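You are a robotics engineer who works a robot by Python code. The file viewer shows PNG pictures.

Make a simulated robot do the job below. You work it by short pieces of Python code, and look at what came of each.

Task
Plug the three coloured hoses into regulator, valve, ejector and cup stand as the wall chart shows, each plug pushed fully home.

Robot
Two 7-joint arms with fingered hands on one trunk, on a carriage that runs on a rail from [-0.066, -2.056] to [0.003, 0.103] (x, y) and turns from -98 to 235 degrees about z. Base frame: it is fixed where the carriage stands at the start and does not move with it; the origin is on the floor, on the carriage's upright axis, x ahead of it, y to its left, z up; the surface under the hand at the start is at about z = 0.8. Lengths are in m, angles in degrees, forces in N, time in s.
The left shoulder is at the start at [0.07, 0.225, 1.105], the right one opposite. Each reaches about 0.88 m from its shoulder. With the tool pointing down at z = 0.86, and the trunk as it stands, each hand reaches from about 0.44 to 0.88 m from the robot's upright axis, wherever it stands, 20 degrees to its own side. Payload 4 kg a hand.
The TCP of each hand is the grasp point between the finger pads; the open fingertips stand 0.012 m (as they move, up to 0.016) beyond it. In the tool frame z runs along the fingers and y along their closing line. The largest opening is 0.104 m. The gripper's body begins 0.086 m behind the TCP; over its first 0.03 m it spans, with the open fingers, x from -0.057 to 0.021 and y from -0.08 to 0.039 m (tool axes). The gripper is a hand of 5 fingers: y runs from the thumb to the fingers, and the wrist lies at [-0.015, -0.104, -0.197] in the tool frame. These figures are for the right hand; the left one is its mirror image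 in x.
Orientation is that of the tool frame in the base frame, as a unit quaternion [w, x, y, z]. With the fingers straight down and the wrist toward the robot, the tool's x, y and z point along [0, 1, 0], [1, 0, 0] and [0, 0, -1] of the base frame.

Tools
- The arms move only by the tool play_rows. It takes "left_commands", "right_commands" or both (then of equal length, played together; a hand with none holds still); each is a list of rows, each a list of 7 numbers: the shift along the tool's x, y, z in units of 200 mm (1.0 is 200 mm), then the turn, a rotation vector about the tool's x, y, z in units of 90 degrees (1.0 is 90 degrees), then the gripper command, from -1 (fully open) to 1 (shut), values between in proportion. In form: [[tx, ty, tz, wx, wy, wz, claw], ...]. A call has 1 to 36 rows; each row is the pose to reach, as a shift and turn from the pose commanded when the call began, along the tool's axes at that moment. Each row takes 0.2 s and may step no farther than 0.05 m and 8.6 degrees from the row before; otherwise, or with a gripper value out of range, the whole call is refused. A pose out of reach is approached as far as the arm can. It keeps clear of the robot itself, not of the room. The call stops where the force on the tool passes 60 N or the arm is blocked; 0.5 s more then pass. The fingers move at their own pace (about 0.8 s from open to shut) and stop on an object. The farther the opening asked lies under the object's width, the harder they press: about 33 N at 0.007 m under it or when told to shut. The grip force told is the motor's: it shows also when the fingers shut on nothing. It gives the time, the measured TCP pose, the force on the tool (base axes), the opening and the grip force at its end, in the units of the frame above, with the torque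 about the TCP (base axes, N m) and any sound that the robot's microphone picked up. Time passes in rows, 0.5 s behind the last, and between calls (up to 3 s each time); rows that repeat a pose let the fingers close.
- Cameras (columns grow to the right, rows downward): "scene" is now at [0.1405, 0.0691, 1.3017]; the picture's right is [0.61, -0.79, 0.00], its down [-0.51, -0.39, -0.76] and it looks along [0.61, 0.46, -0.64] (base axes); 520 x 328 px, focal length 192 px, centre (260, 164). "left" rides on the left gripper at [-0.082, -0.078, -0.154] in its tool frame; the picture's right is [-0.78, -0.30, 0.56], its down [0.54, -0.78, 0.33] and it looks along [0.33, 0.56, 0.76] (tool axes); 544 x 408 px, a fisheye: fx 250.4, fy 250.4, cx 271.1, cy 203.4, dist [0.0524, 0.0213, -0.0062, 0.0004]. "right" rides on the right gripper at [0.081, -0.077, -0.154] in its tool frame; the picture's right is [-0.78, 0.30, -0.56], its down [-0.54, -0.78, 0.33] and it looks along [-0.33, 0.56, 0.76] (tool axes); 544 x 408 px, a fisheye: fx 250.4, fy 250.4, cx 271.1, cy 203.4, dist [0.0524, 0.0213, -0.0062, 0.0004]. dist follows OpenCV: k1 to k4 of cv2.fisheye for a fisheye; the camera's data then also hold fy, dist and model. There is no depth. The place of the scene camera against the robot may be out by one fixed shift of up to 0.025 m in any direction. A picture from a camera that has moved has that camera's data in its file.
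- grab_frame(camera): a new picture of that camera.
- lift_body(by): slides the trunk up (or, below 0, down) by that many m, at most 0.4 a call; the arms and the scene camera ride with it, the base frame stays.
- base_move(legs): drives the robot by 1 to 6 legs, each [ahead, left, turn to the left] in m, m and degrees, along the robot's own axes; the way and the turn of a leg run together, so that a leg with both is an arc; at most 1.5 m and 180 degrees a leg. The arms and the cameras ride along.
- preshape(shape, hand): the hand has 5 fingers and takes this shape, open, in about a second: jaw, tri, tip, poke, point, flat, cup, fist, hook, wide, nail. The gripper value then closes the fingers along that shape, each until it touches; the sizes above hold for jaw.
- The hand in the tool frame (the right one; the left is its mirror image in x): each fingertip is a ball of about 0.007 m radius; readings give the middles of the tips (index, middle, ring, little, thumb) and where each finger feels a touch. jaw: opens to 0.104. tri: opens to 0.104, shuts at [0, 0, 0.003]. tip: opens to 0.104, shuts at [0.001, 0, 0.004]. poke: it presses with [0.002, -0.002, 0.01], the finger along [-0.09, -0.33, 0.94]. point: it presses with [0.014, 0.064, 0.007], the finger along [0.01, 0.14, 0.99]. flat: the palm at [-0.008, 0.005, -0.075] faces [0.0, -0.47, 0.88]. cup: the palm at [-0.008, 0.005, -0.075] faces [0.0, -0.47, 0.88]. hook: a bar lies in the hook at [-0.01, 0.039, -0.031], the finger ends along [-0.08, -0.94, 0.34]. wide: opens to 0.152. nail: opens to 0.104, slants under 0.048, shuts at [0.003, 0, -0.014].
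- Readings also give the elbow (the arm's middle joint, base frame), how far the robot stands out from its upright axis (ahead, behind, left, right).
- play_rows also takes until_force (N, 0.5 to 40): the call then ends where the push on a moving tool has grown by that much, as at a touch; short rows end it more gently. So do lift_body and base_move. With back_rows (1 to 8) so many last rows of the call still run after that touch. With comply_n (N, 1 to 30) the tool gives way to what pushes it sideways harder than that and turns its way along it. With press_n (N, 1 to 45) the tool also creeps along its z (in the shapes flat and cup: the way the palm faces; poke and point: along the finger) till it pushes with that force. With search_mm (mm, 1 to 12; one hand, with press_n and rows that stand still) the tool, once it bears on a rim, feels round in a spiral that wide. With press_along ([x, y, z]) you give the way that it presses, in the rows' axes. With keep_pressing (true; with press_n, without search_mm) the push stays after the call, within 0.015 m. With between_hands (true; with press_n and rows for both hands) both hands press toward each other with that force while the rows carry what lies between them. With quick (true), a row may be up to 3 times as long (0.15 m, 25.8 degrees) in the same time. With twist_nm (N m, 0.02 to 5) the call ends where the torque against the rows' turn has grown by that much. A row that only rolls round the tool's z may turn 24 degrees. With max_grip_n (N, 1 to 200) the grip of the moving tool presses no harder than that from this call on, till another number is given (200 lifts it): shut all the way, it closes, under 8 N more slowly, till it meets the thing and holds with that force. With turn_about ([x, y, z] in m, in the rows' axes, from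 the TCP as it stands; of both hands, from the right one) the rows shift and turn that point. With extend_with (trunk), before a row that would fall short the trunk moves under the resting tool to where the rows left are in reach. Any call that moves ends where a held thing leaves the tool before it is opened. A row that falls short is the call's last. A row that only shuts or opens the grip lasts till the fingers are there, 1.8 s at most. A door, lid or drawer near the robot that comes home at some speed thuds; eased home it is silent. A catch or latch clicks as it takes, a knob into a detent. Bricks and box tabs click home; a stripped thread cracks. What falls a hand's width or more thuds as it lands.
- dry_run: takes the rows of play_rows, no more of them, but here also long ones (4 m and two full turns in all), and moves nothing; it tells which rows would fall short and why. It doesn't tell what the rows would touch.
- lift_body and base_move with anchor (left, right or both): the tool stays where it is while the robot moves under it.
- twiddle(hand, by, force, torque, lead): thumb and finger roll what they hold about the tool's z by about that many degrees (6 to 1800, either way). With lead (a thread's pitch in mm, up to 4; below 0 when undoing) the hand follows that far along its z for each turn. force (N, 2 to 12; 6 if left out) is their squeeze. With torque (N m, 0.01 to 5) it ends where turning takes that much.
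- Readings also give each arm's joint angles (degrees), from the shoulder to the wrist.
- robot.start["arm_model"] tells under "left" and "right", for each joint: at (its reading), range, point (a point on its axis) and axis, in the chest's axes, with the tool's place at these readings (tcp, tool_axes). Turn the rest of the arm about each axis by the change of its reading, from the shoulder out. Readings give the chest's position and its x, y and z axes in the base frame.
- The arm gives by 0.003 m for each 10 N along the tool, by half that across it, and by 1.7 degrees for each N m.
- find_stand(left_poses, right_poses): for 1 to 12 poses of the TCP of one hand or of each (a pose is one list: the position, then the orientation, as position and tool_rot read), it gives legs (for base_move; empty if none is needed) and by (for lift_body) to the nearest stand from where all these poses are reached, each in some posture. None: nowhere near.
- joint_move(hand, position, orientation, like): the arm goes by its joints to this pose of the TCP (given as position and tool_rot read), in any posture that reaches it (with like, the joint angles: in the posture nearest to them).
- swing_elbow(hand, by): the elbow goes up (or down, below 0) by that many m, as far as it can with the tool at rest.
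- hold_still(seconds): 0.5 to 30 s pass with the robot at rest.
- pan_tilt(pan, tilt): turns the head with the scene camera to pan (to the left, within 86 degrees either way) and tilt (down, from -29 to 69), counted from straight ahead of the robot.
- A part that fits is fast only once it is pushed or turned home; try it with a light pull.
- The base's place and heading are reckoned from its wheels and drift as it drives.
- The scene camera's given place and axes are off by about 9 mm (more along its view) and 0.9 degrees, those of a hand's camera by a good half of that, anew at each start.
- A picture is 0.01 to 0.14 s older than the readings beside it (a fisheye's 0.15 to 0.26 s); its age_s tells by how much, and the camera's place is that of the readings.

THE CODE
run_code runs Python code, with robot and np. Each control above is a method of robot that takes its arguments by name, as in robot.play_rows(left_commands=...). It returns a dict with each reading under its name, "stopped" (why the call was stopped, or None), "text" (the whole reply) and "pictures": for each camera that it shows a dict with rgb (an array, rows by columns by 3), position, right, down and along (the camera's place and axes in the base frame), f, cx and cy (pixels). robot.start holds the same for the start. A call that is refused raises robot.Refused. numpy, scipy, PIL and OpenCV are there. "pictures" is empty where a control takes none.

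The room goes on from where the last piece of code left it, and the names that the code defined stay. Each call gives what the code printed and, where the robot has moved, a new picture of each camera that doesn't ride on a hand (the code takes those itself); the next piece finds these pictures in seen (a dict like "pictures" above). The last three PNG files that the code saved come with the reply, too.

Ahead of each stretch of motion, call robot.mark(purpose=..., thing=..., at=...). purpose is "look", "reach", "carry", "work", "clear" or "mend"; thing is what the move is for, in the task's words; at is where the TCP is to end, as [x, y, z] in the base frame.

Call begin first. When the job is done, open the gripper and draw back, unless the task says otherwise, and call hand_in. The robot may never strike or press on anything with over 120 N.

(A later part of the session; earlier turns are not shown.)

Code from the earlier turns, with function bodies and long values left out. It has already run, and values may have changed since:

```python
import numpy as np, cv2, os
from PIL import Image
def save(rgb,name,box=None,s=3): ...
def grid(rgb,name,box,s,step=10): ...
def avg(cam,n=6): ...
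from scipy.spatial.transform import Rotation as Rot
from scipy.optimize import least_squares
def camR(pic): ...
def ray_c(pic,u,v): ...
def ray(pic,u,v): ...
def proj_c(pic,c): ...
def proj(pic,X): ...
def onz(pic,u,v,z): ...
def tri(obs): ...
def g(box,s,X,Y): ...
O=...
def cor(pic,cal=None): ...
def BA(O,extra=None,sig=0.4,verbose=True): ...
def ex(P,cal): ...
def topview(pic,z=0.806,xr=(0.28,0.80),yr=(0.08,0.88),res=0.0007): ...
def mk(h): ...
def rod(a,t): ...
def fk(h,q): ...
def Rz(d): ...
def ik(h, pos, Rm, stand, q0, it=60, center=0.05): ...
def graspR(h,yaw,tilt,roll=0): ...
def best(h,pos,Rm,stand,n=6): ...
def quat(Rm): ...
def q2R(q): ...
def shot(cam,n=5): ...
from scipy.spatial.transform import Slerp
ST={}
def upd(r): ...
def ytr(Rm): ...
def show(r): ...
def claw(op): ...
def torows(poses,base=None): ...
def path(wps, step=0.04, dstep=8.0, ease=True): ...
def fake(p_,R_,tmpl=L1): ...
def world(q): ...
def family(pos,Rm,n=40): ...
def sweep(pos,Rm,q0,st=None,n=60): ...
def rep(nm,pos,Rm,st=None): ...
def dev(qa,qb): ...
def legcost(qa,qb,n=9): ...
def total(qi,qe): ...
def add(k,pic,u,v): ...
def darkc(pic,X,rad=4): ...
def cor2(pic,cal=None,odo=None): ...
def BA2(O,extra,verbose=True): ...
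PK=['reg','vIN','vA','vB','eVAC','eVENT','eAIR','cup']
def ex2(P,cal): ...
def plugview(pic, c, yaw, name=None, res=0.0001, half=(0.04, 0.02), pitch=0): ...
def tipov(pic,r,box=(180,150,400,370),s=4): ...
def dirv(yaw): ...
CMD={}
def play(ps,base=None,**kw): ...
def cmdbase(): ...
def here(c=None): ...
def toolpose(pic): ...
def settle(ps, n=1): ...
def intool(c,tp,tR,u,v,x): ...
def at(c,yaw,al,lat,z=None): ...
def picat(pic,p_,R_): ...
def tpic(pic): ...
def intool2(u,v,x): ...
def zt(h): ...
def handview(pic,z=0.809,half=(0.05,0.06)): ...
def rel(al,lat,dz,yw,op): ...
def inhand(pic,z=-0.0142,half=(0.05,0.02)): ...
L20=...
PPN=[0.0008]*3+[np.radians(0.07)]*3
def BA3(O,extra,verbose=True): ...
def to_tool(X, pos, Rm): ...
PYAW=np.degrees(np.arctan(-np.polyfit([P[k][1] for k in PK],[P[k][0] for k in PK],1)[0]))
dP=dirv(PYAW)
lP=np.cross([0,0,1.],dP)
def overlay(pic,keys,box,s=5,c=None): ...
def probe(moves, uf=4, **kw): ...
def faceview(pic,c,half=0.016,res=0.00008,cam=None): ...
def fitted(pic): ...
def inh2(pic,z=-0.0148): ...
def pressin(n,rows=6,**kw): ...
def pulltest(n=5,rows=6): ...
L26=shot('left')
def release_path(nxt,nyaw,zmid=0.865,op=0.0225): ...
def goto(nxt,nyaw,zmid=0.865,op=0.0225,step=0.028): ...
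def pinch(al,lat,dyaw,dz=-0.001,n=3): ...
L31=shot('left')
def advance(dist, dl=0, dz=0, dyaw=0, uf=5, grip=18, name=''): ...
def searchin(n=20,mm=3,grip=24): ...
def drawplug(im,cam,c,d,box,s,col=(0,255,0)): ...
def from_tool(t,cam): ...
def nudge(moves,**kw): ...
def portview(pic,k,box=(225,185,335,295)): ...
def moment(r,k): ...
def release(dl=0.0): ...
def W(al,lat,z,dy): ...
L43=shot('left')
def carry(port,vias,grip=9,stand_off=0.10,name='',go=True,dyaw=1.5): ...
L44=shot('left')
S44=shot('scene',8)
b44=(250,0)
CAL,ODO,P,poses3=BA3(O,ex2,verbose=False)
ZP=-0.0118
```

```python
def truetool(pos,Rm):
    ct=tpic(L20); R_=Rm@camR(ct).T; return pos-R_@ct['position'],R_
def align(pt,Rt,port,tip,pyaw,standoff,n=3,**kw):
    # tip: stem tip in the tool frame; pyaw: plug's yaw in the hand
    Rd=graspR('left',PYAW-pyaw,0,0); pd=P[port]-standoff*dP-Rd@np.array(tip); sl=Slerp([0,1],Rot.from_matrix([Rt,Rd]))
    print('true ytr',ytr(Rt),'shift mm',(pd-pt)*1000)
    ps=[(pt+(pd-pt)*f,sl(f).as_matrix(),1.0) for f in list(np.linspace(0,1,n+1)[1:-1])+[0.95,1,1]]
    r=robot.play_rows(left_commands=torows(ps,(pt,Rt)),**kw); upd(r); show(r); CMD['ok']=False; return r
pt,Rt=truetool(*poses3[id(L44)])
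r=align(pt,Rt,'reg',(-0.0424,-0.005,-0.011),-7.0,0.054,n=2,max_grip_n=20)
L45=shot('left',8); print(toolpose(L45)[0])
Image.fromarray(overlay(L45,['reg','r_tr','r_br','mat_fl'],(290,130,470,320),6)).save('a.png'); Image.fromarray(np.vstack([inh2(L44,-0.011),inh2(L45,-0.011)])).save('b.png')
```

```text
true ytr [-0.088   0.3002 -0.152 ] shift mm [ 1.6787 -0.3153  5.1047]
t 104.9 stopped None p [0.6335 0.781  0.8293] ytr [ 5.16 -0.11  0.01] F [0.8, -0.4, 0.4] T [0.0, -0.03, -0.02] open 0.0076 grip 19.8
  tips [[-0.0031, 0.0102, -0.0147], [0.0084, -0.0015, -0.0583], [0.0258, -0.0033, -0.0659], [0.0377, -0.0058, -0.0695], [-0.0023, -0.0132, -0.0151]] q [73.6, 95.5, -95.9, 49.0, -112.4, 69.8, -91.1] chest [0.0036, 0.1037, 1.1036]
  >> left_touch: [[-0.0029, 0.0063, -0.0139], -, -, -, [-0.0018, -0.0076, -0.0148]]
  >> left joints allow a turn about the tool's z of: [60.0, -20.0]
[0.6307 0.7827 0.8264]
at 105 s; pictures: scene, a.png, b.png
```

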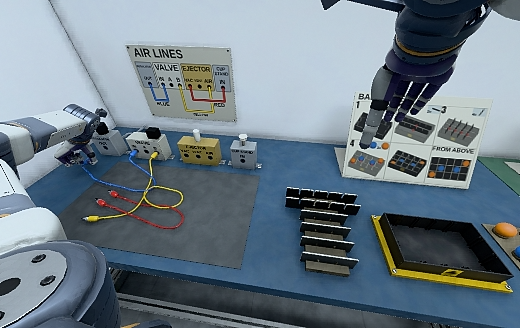

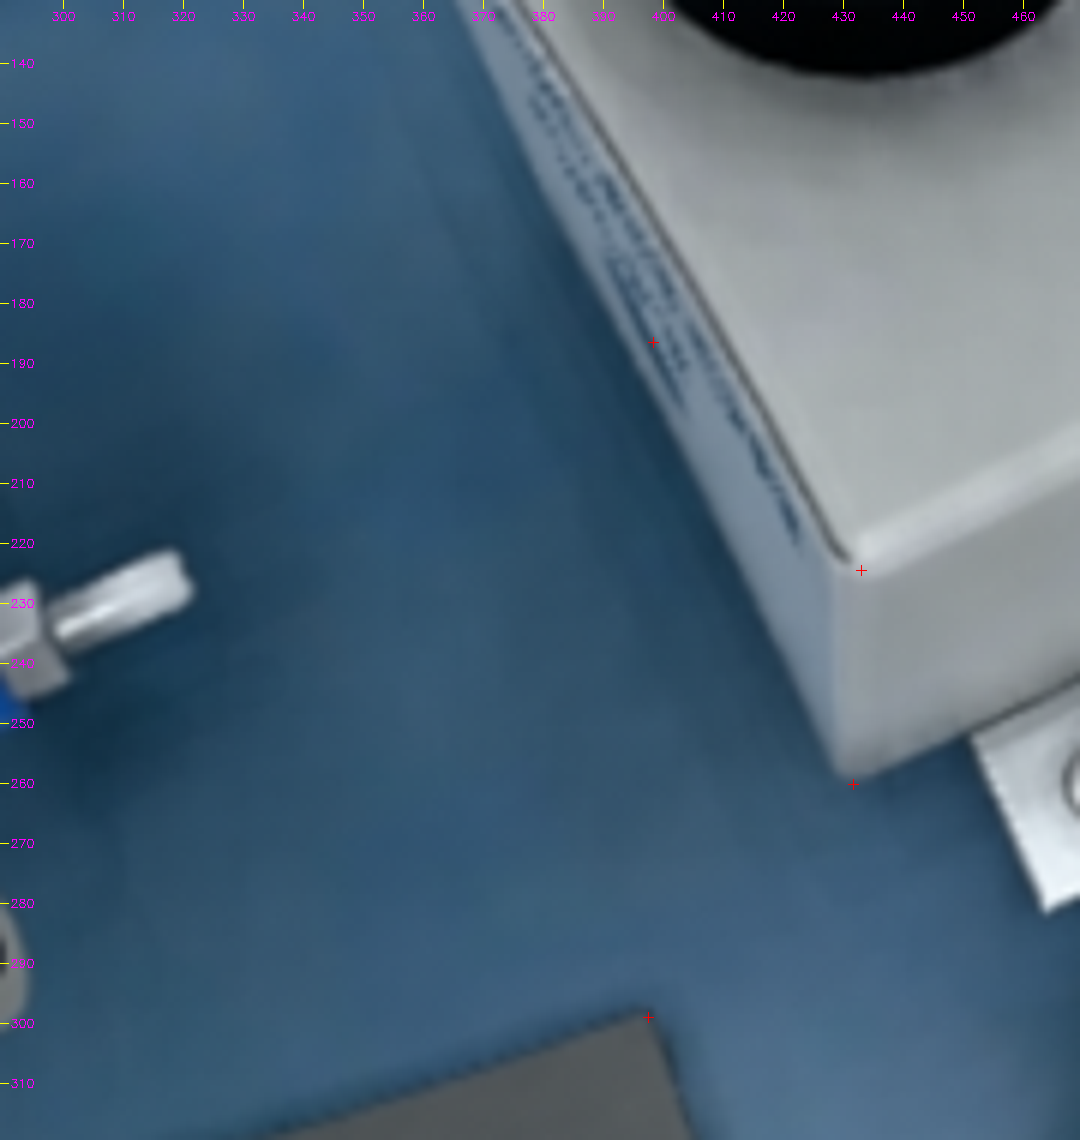

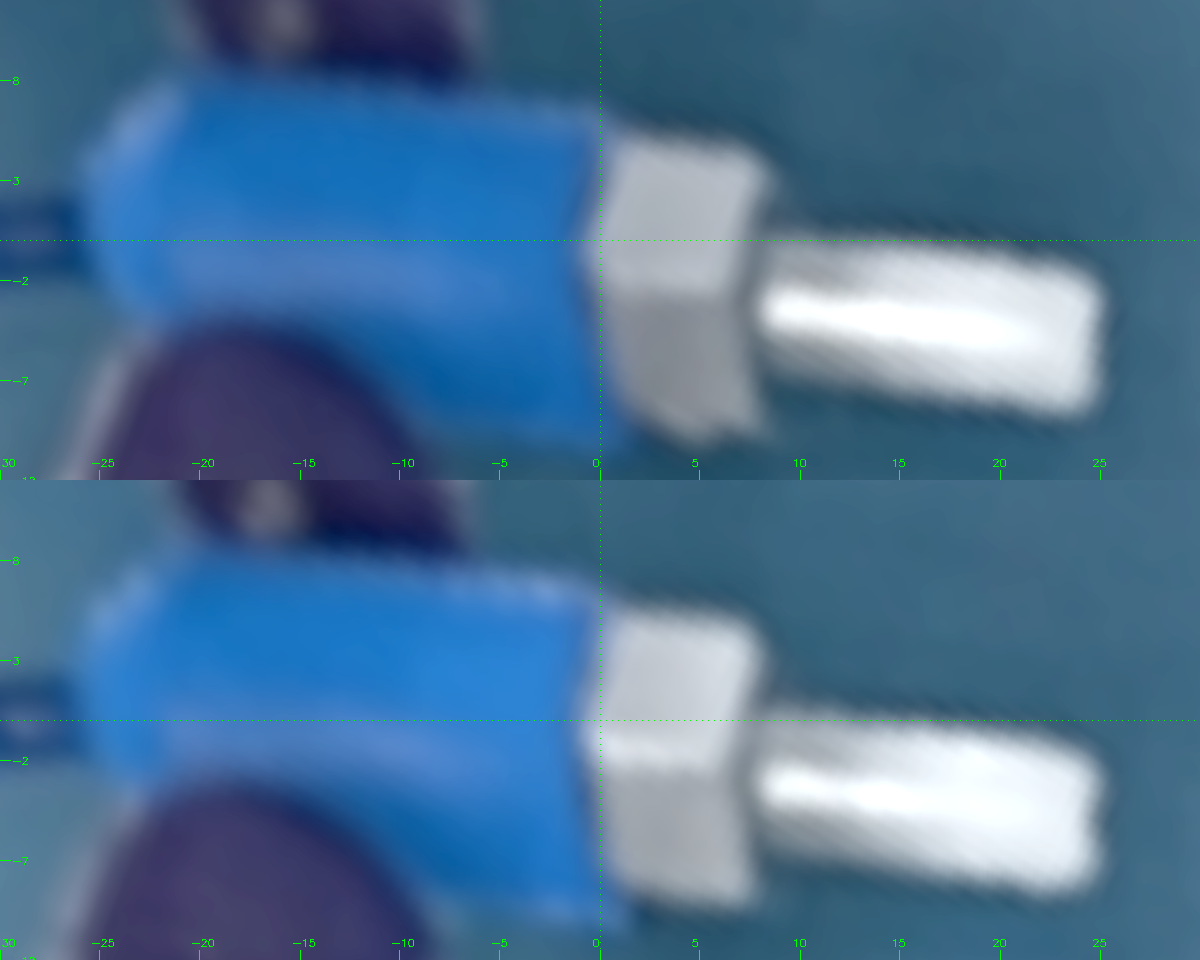

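```python
def pnp(pic,obs,sig=0.5):
    c=cor2(pic); R0c=camR(c); X=np.array([P[k] for k in obs]); U=np.array(list(obs.values())); sg=np.array([sig if k in PK else 2*sig for k in obs])[:,None]
    def pose(x): return c['position']+x[:3],R0c@Rot.from_rotvec(x[3:]).as_matrix()
    def f(x):
        pos,Rm=pose(x); return np.concatenate([((proj_c(pic,(X-pos)@Rm)-U)/sg).ravel(),x/PPN])
    s=least_squares(f,np.zeros(6),x_scale=0.001); print('pnp shift mm',s.x[:3]*1000,'res',(s.fun[:-6].reshape(-1,2)*sg).round(1).tolist()); return pose(s.x)
def offset(pt,Rt,k,tip):
    e=P[k]-(pt+Rt@np.array(tip)); print('tip to port: ahead, left, up mm',np.array([e@dP,e@lP,e[2]])*1000,'hand ytr',ytr(Rt)); return e@dP,e@lP,e[2]
bb=(290,130)
pt,Rt=truetool(*pnp(L45,{'reg':g(bb,6,646,335),'r_tr':g(bb,6,850,562),'r_br':g(bb,6,843,785),'mat_fl':g(bb,6,648,1008)}))
e=offset(pt,Rt,'reg',(-0.042,-0.0049,-0.011))
```

```text
pnp shift mm [ 0.3337 -0.7442 -0.2676] res [[0.2, 0.3], [0.1, -0.2], [0.8, -1.0], [-0.9, 0.6]]
tip to port: ahead, left, up mm [55.0394  0.5718  0.8931] hand ytr [ 5.3028  0.044  -0.2385]
at 105 s; pictures: none, as the robot has not moved
```

```python
print(robot.dry_run(left_commands=torows([(s_*dP,ST['R'],1.0) for s_ in (0.03,0.06,0.075,0.085)],(np.zeros(3),ST['R'])))['text'])
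r=advance(0.055,dl=0.0005,dz=0.00055,uf=7,grip=20,name='blue hose plug into regulator OUT'); moment(r,'reg')
L46=shot('left'); Image.fromarray(np.vstack([inhand(L45,-0.011),inhand(L46,-0.011)])).save('b.png'); Image.fromarray(portview(L46,'reg')).save('a.png')
```

```text
left hand would fall short: row 3, 4 (row 3: the arm is stretched; short by 0.014 m and 0.0 degrees; no clear posture reaches the last pose from here; it does with the tool turned by [23.0, -19.0, 0.0] degrees about the base axes; with extend_with the robot looks for a place from which the rows are in reach)
left fingertips at the last pose, as now bent (base frame): [[0.72, 0.789, 0.844], [0.709, 0.776, 0.888], [0.692, 0.773, 0.895], [0.682, 0.77, 0.9], [0.721, 0.766, 0.846]]
t 108.3 stopped None p [0.6936 0.7807 0.8314] ytr [ 5.16 -0.11  0.12] F [-3.4, 0.6, -0.9] T [0.0, -0.02, 0.06] open 0.0078 grip 19.6
  tips [[-0.0033, 0.0105, -0.0122], [0.0084, -0.0015, -0.0583], [0.0258, -0.0033, -0.0659], [0.0377, -0.0058, -0.0695], [-0.0023, -0.0132, -0.0151]] q [72.6, 73.2, -92.9, 9.7, -106.4, 66.3, -109.2] chest [0.0031, 0.1036, 1.1036]
  >> left_touch: [[-0.0025, 0.0073, -0.014], -, -, -, [-0.0021, -0.0078, -0.0152]]
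  >> left hand out of reach, approached as far as the arm can: row 11 (row 11: the arm is stretched; short by 0.003 m and 0.0 degrees)
  >> left joints allow a turn about the tool's z of: [60.0, 0.0]
depth, left, up mm [5.0808 1.5471 2.1   ]
port in tool [-0.0365 -0.0054 -0.0084] moment at the mouth [ 0.003 -0.025  0.045]
reg in tool [-0.0365 -0.0054 -0.0084]
at 108 s; pictures: scene, b.png, a.png
```

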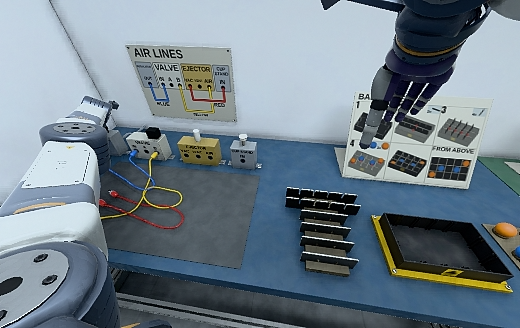

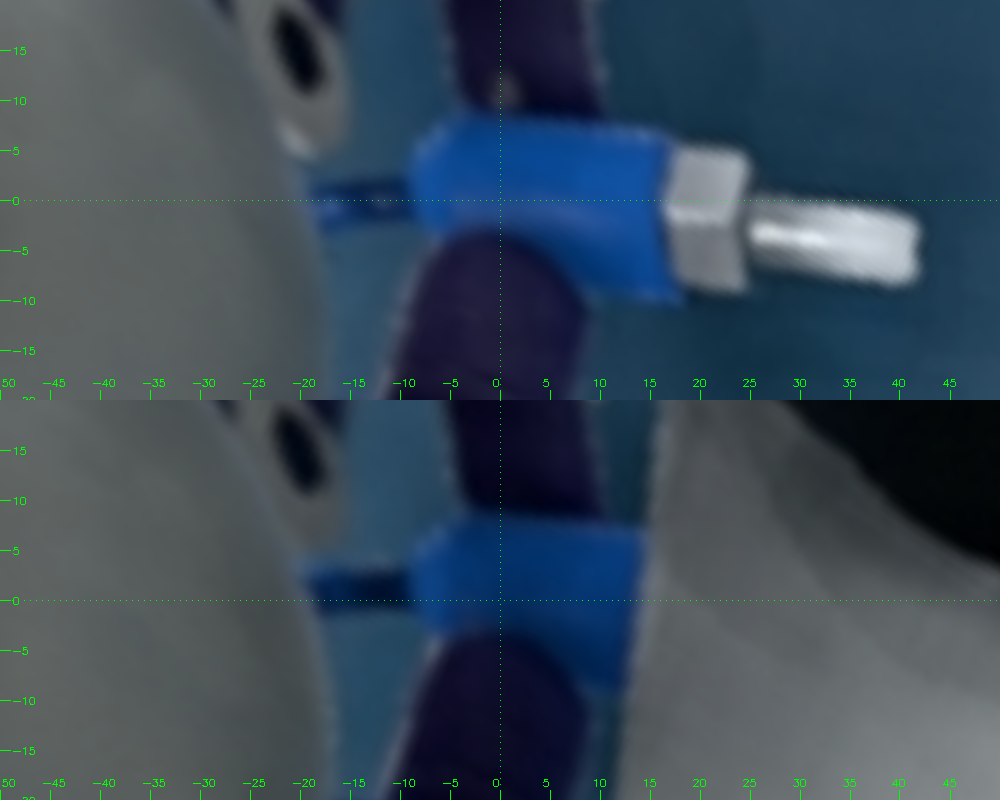

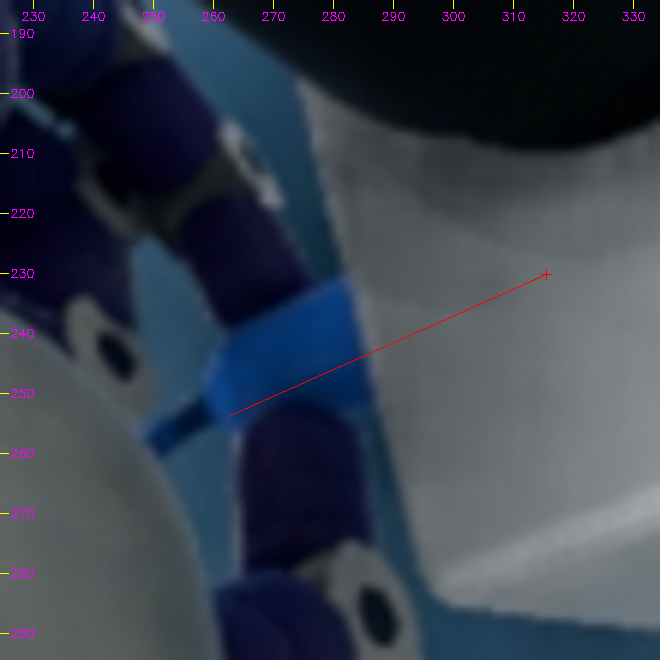

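```python
print(robot.dry_run(left_commands=[[0,0,0,0,0,0,1.0]])['text'])
print([ (ST['p']+ST['R']@np.array(t)).round(4) for t in ST['r']['left_fingertips']])
pinT=np.array([-0.0023,-0.0005,-0.0145])
def rollrows(spec):
    # spec: (along mm, left mm, up mm, roll deg) about the plug's axis
    R0_=ST['R']; pw=R0_@pinT; ps=[]
    for a,b,c,ro in spec:
        Q=rod(dP,np.radians(ro)); ps.append((pw-Q@pw+(a*dP+b*lP+np.array([0,0,c]))/1000,Q@R0_,1.0))
    return torows(ps,(np.zeros(3),R0_))
for ro in (12,18):
    print(ro,robot.dry_run(left_commands=rollrows([(0,0,0,ro/3),(0,0,0,ro*2/3),(0,0,0,ro),(12,0,0,ro),(20,0,0,ro),(28,0,0,ro)]))['text'])
```

```text
every row is in reach
left fingertips at the last pose, as now bent (base frame): [[0.697, 0.79, 0.843], [0.686, 0.777, 0.888], [0.669, 0.773, 0.895], [0.659, 0.77, 0.9], [0.698, 0.767, 0.846]]
[array([0.696 , 0.7914, 0.8436]), array([0.6855, 0.7783, 0.8897]), array([0.6683, 0.775 , 0.8973]), array([0.6567, 0.7714, 0.901 ]), array([0.6971, 0.7677, 0.8465])]
12 every row is in reach
left fingertips at the last pose, as now bent (base frame): [[0.725, 0.789, 0.845], [0.714, 0.767, 0.886], [0.697, 0.762, 0.892], [0.686, 0.758, 0.897], [0.726, 0.766, 0.843]]
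18 every row is in reach
left fingertips at the last pose, as now bent (base frame): [[0.725, 0.789, 0.846], [0.714, 0.762, 0.885], [0.697, 0.757, 0.89], [0.686, 0.753, 0.894], [0.726, 0.766, 0.842]]
at 108 s; pictures: scene
```

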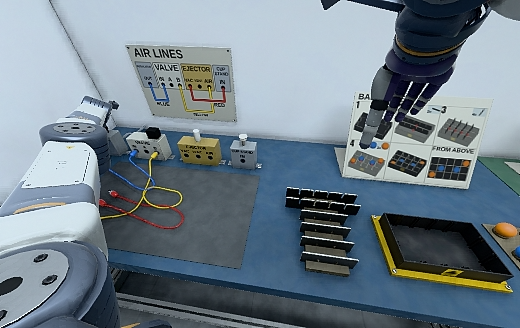

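```python
spec=[(-0.3,-0.5,-0.5,4),(-0.3,-1.0,-1.0,9),(0,-1.3,-1.3,14),(2,-1.5,-1.3,14),(4,-1.8,-1.3,14),(6,-2.1,-1.3,14),(8,-2.4,-1.3,14),(10,-2.6,-1.3,14),(12,-2.8,-1.3,14),(14,-3,-1.3,14)]
pb=ST['p'].copy(); r=robot.play_rows(left_commands=rollrows(spec),until_force=9,max_grip_n=26); upd(r); show(r); moment(r,'reg')
L47=shot('left'); Image.fromarray(np.vstack([inhand(L46,-0.011),inhand(L47,-0.011)])).save('b.png'); Image.fromarray(portview(L47,'reg')).save('a.png')
```

```text
t 110.7 stopped stopped in row 9 (left hand): the force on the tool changed by as much as was asked; the commanded pose now lies on the row's line, as far along as the tool got p [0.6983 0.7842 0.8301] ytr [ 5.63  1.62 14.07] F [-4.2, 1.7, -0.3] T [0.02, -0.1, 0.01] open 0.007 grip 25.9
  tips [[-0.0045, 0.0095, -0.0125], [0.0084, -0.0015, -0.0583], [0.0258, -0.0033, -0.0659], [0.0377, -0.0058, -0.0695], [-0.0018, -0.012, -0.0165]] q [80.7, 80.2, -110.7, 33.2, -119.6, 67.0, -84.0] chest [0.0023, 0.1025, 1.1016]
  >> left_touch: [[-0.0027, 0.0071, -0.0137], -, -, -, [-0.0018, -0.0082, -0.0151]]
  >> left joints allow a turn about the tool's z of: [70.0, -10.0]
  >> stopped in row 9 (left hand): the force on the tool changed by as much as was asked; the commanded pose now lies on the row's line, as far along as the tool got
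port in tool [-0.0302 -0.0052 -0.0107] moment at the mouth [ 0.035 -0.068 -0.021]
reg in tool [-0.0302 -0.0052 -0.0107]
at 111 s; pictures: scene, b.png, a.png
```

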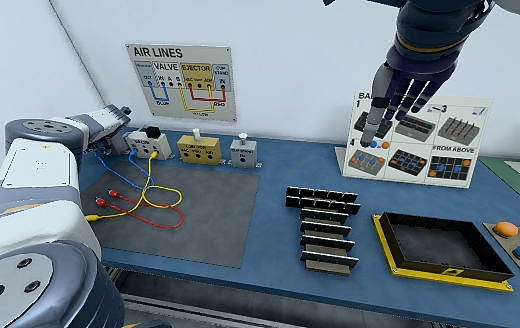

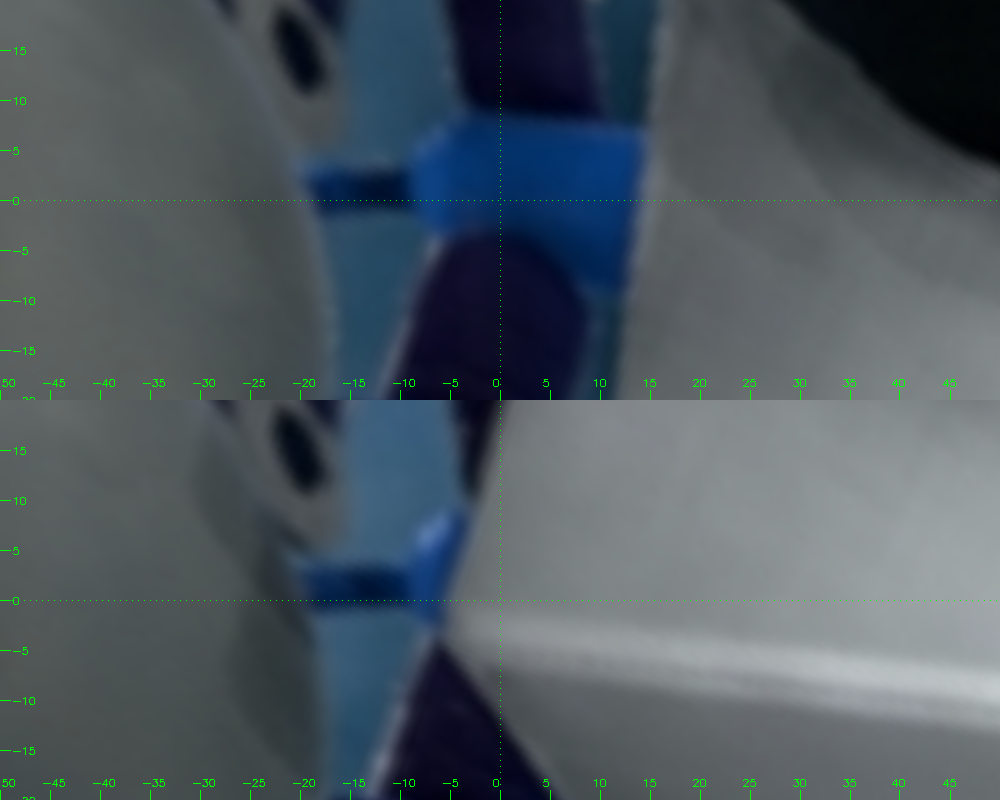

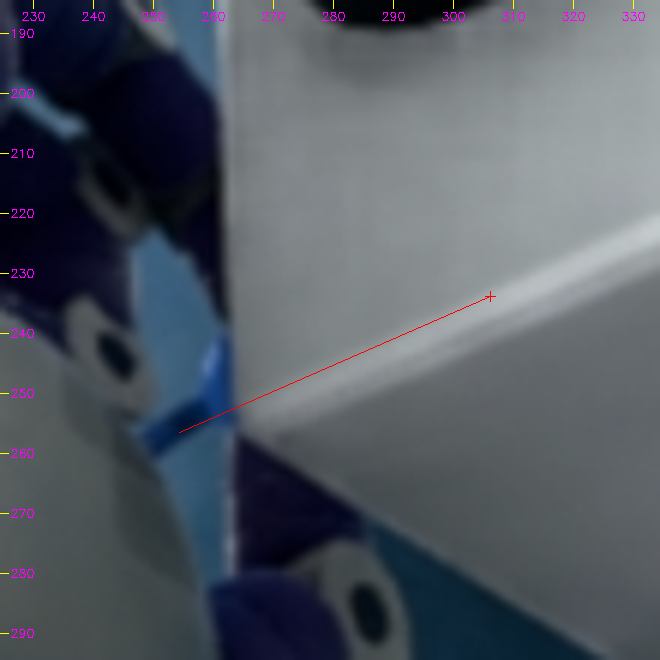

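```python
ax=(ST['R'].T@dP).tolist()
r=nudge([(0,-0.3,0),(0,-0.6,0),(0,-0.9,0),(0,-1.2,0),(0,-1.2,0),(0,-1.2,0)],press_n=20,press_along=ax); moment(r,'reg')
L48=shot('left'); save(L48['rgb'],'a.png',None,2)
```

```text
t 112.2 stopped None p [0.7022 0.7854 0.8307] ytr [ 5.75  1.65 14.3 ] F [-18.9, 1.3, -2.9] T [0.0, -0.28, 0.0] open 0.0068 grip 26.2
  tips [[-0.004, 0.0114, -0.0128], [0.0084, -0.0015, -0.0583], [0.0258, -0.0033, -0.0659], [0.0377, -0.0058, -0.0695], [0.0008, -0.0126, -0.0158]] q [79.0, 77.9, -110.4, 28.8, -117.4, 65.7, -85.8] chest [0.0012, 0.1028, 1.1013]
  >> left_mean force: [-18.29, 0.96, -2.11]
  >> left_touch: [[-0.0037, 0.0067, -0.0135], -, -, -, [-0.0003, -0.0067, -0.0147]]
  >> right_mean force: [0.19, 0.13, 0.15]
  >> left joints allow a turn about the tool's z of: [70.0, 0.0]
moved mm [3.8613 1.3193 0.6   ]
port in tool [-0.0263 -0.0056 -0.0102] moment at the mouth [-0.004 -0.182  0.068]
at 112 s; pictures: scene, a.png
```

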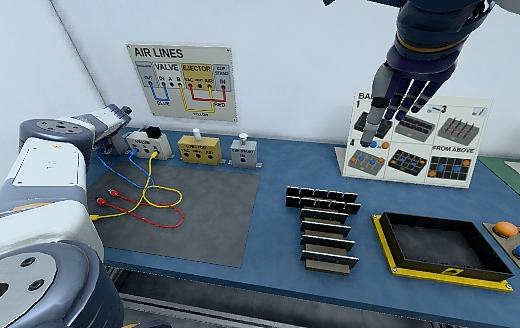

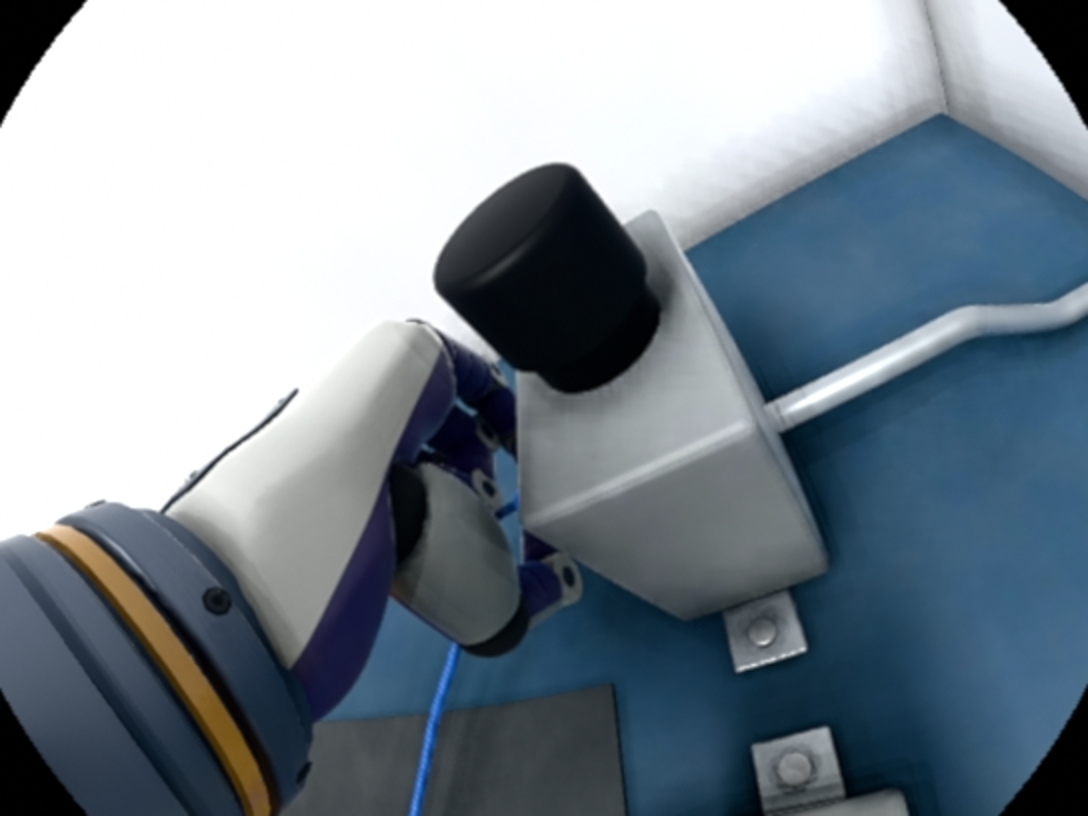

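```python
ax=(ST['R'].T@dP).tolist()
r=nudge([(0,-0.5,-0.7),(0,-1.0,-1.4),(0,-1.5,-2.1),(0,-2,-2.6),(0,-2,-2.6),(0,-2,-2.6)],press_n=21,press_along=ax); moment(r,'reg')
L49=shot('left'); save(L49['rgb'],'a.png',None,2)
```

```text
t 113.7 stopped None p [0.7063 0.7836 0.8294] ytr [ 5.89  1.88 14.06] F [-19.3, 1.3, -1.0] T [0.0, -0.36, -0.03] open 0.0066 grip 26.4
  tips [[-0.004, 0.0114, -0.0128], [0.0084, -0.0015, -0.0583], [0.0258, -0.0033, -0.0659], [0.0377, -0.0058, -0.0695], [0.0007, -0.0105, -0.0158]] q [77.3, 75.8, -110.1, 25.2, -115.5, 64.8, -87.1] chest [0.0008, 0.1027, 1.1013]
  >> left_mean force: [-16.95, 2.47, -0.71]
  >> left_touch: [[-0.0029, 0.0079, -0.0131], -, -, -, [-0.0002, -0.0067, -0.0159]]
  >> right_mean force: [-0.37, 0.05, -0.29]
  >> left joints allow a turn about the tool's z of: [70.0, 0.0]
  >> heard: snap
moved mm [ 4.1534 -1.6732 -1.3   ]
port in tool [-0.0215 -0.0038 -0.0117] moment at the mouth [ 0.01  -0.167  0.029]
at 114 s; pictures: scene, a.png
```

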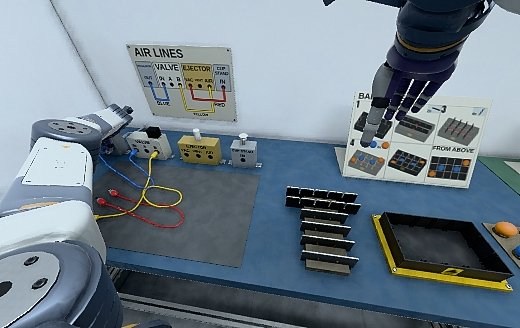

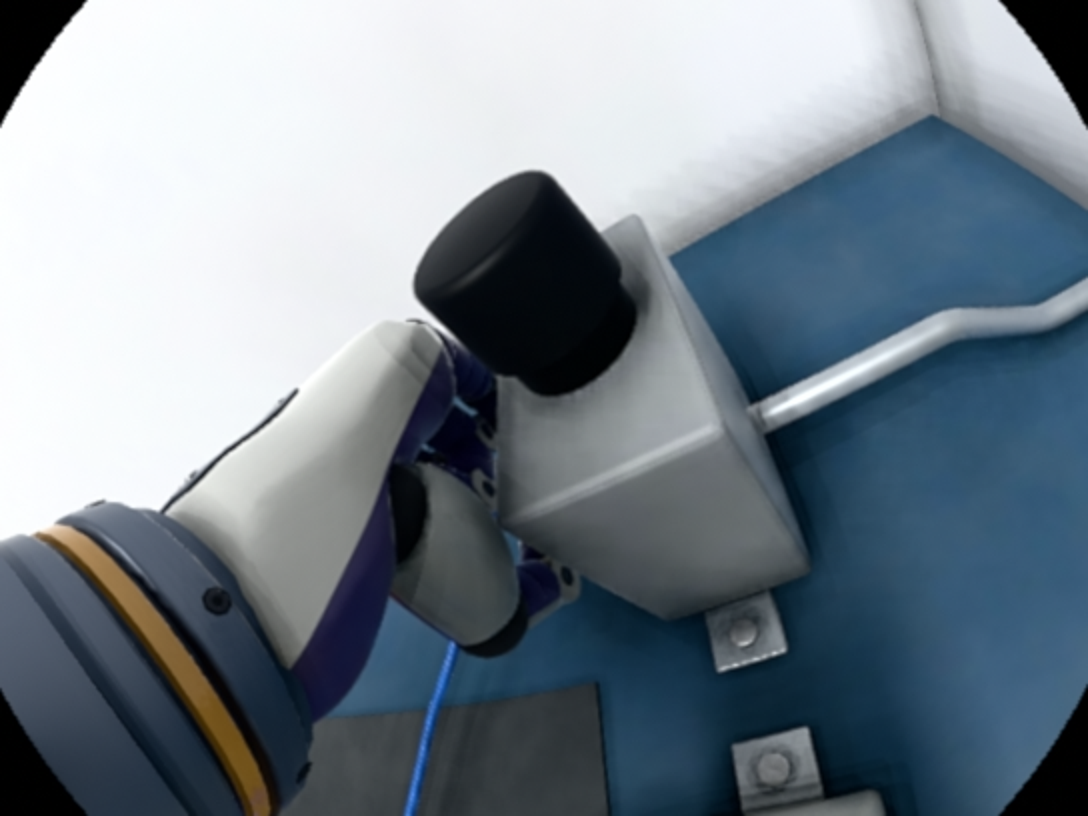

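```python
def pulltest2(dl=2.0,dz=0.0,n=4):
    ax=(-ST['R'].T@dP).tolist()
    return nudge([(0,dl/2,dz/2),(0,dl,dz)]+[(0,dl,dz)]*4,press_n=n,press_along=ax)
robot.mark(purpose='work',thing='blue hose plug in regulator OUT, light pull',at=(ST['p']-0.004*dP).tolist())
r=pulltest2(3.0,1.0); moment(r,'reg')
S50=shot('scene',8); Image.fromarray(topview(cor2(S50),z=0.807)).save('a.png'); grid(S50['rgb'],'b.png',(70,130,260,250),6)
```

```text
t 115.4 stopped None p [0.7034 0.7808 0.8278] ytr [ 4.93  1.64 13.84] F [6.0, 4.9, 0.5] T [-0.07, 0.06, -0.02] open 0.0066 grip 25.9
  tips [[-0.004, 0.0114, -0.0128], [0.0084, -0.0015, -0.0583], [0.0258, -0.0033, -0.0659], [0.0377, -0.0058, -0.0695], [-0.0016, -0.0109, -0.0175]] q [80.1, 79.6, -110.2, 32.3, -119.0, 66.2, -84.8] chest [0.0036, 0.1028, 1.1003]
  >> left_mean force: [6.76, 6.0, 0.73]
  >> left_touch: [[-0.0033, 0.0077, -0.0131], -, -, -, [-0.0028, -0.0067, -0.0164]]
  >> right_mean force: [0.31, 0.26, 0.01]
  >> left joints allow a turn about the tool's z of: [70.0, -10.0]
moved mm [-2.8126 -2.8878 -1.6   ]
port in tool [-0.0249 -0.0008 -0.0126] moment at the mouth [-0.007 -0.004 -0.152]
at 115 s; pictures: scene, a.png, b.png
```

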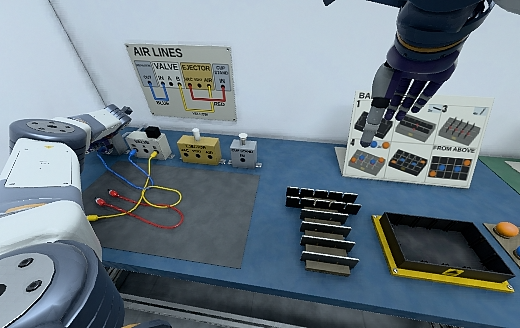

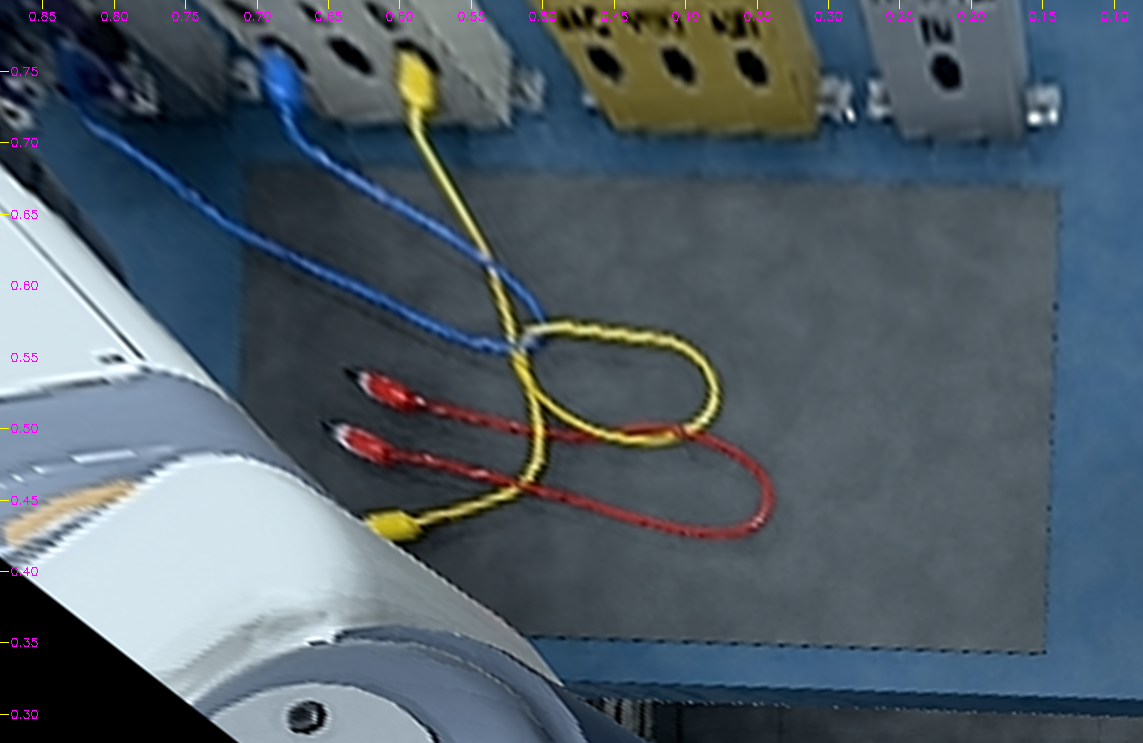

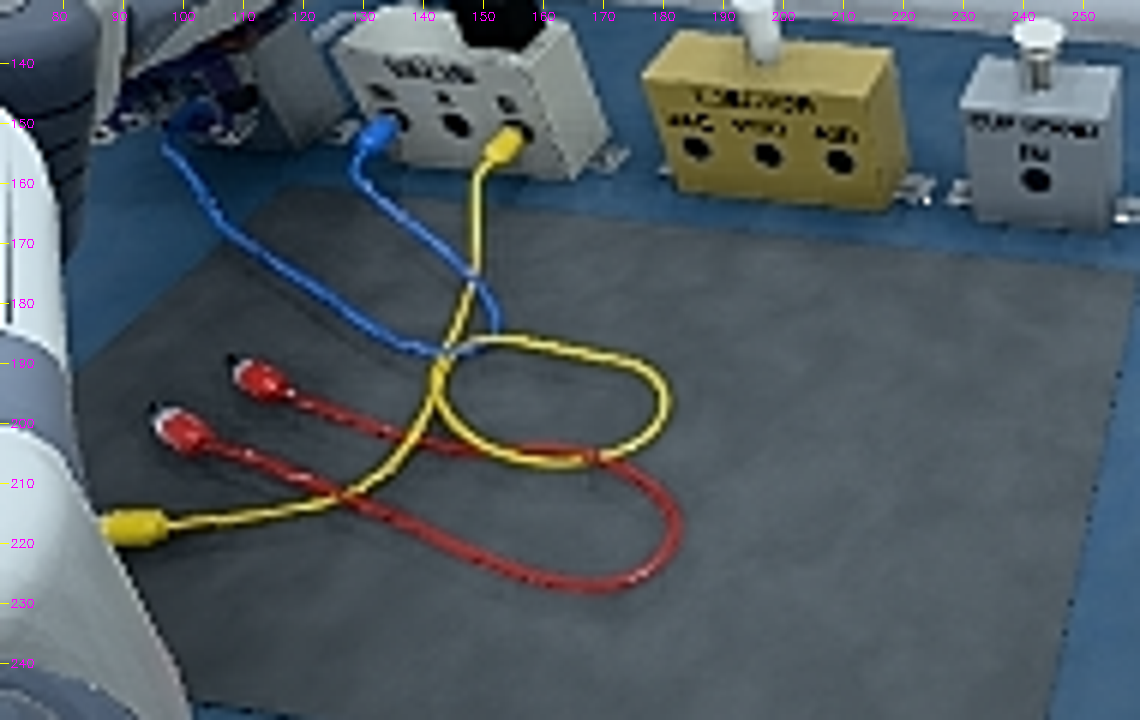

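```python
import inspect
print(ST['p'],ytr(ST['R']) if 'R' in ST else None)
print(CMD)
```

```text
[0.7034 0.7808 0.8278] [ 4.9323  1.6386 13.8402]
{'p': array([0.6296, 0.7833, 0.8272]), 'R': array([[-1.    ,  0.0046,  0.    ],
       [ 0.0046,  1.    , -0.    ],
       [-0.    , -0.    , -1.    ]]), 'c': np.float64(1.0), 'ok': False}
at 115 s; pictures: none, as the robot has not moved
```

```python
sc=shot('scene',4)
```

```text
at 115 s; pictures: none, as the robot has not moved
```

```python
save(sc['rgb'],'sc.png',s=3)
Image.fromarray(topview(cor2(sc),0.807)).save('top.png')
```

```text
at 115 s; pictures: sc.png, top.png
```

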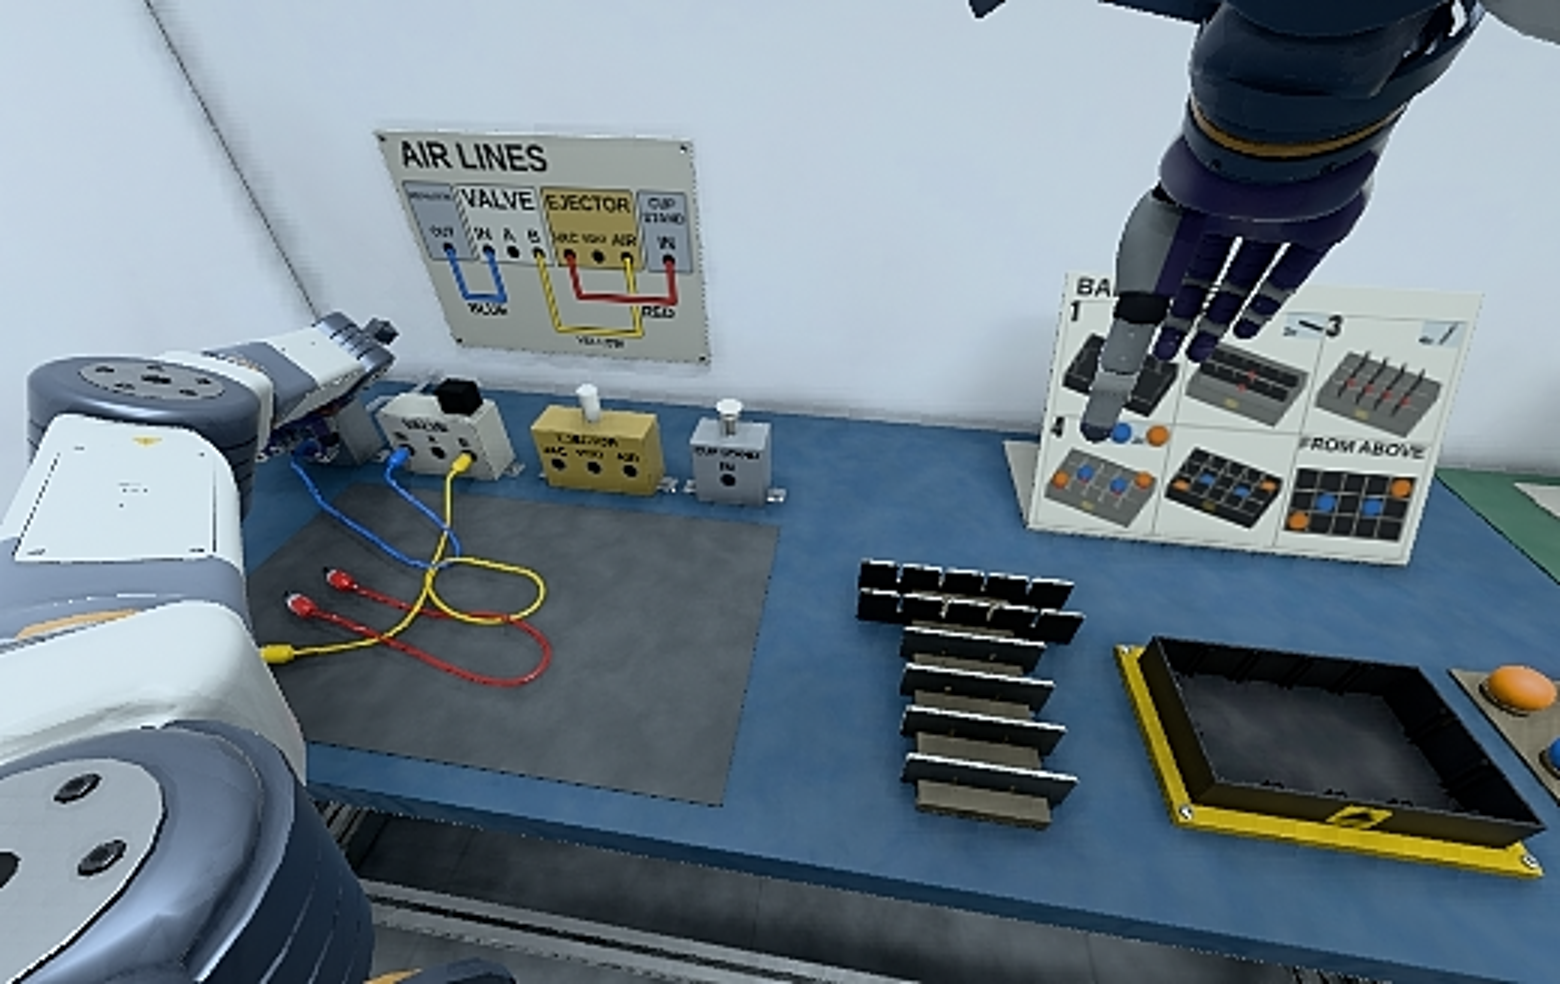

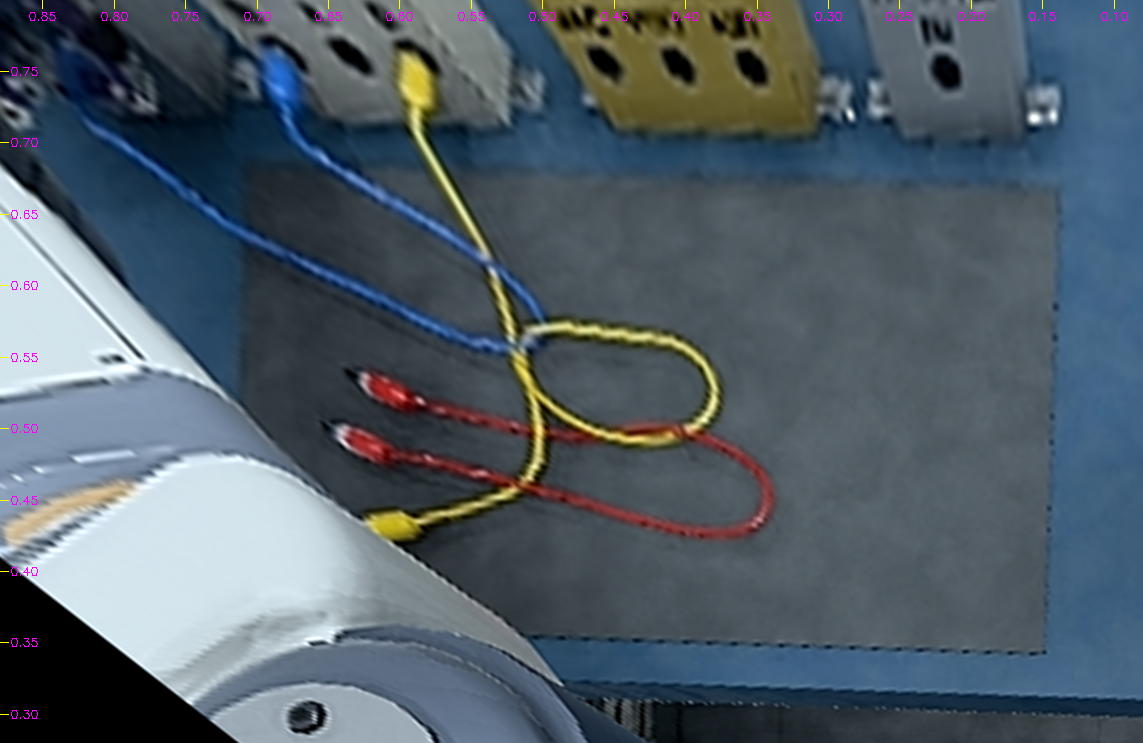

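```python
print(ST['r']['text'])
pl=shot('left',3); save(pl['rgb'],'l.png',s=2)
grid(sc['rgb'],'sc2.png',(70,150,200,250),9)
```

```text
clock: 115.4
left_position: [0.7034, 0.7808, 0.8278]
left_tool_rot: [0.009, -0.041, 0.992, 0.121]
left_force: [6.0, 4.9, 0.5]
left_mean force: [6.76, 6.0, 0.73]
left_wrist_torque: [-0.07, 0.06, -0.02]
left_opening: 0.0066
left_gripper_force: 25.9
left_shape: nail
left_fingertips: [[-0.004, 0.0114, -0.0128], [0.0084, -0.0015, -0.0583], [0.0258, -0.0033, -0.0659], [0.0377, -0.0058, -0.0695], [-0.0016, -0.0109, -0.0175]]
left_touch: [[-0.0033, 0.0077, -0.0131], -, -, -, [-0.0028, -0.0067, -0.0164]]
left_joint angles: [80.1, 79.6, -110.2, 32.3, -119.0, 66.2, -84.8]
left_elbow: [0.4119, 0.507, 1.0815]
right_position: [0.4735, -0.0743, 1.1361]
right_tool_rot: [0.0, 0.868, 0.496, 0.0]
right_force: [1.0, 0.1, 0.5]
right_mean force: [0.31, 0.26, 0.01]
right_wrist_torque: [0.03, -0.01, 0.02]
right_opening: 0.1036
right_gripper_force: 0.0
right_shape: jaw
right_fingertips: [[0.0056, 0.0578, 0.0035], [-0.0111, 0.0583, 0.004], [-0.0276, 0.0592, 0.0001], [-0.0426, 0.0572, -0.0185], [-0.0001, -0.0588, 0.0018]]
right_joint angles: [117.5, 6.2, -80.0, 90.4, -99.5, 98.9, -97.2]
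right_elbow: [0.1984, -0.2949, 1.259]
left joints allow a turn about the tool's z of: [70.0, -10.0]
trunk travel left (down, up): [-0.595, 0.345]
robot x, y, heading: [0.0047, 0.1011, -30.7]
stands out: [1.25, 0.228, 0.983, 2.149]
chest position: [0.0036, 0.1028, 1.1003]
chest axes: [[0.8619, -0.507, -0.0004], [0.507, 0.8619, -0.0008], [0.0008, 0.0004, 1.0]]
head pan, tilt: [37.4, 40.1]
at 115 s; pictures: l.png, sc2.png
```

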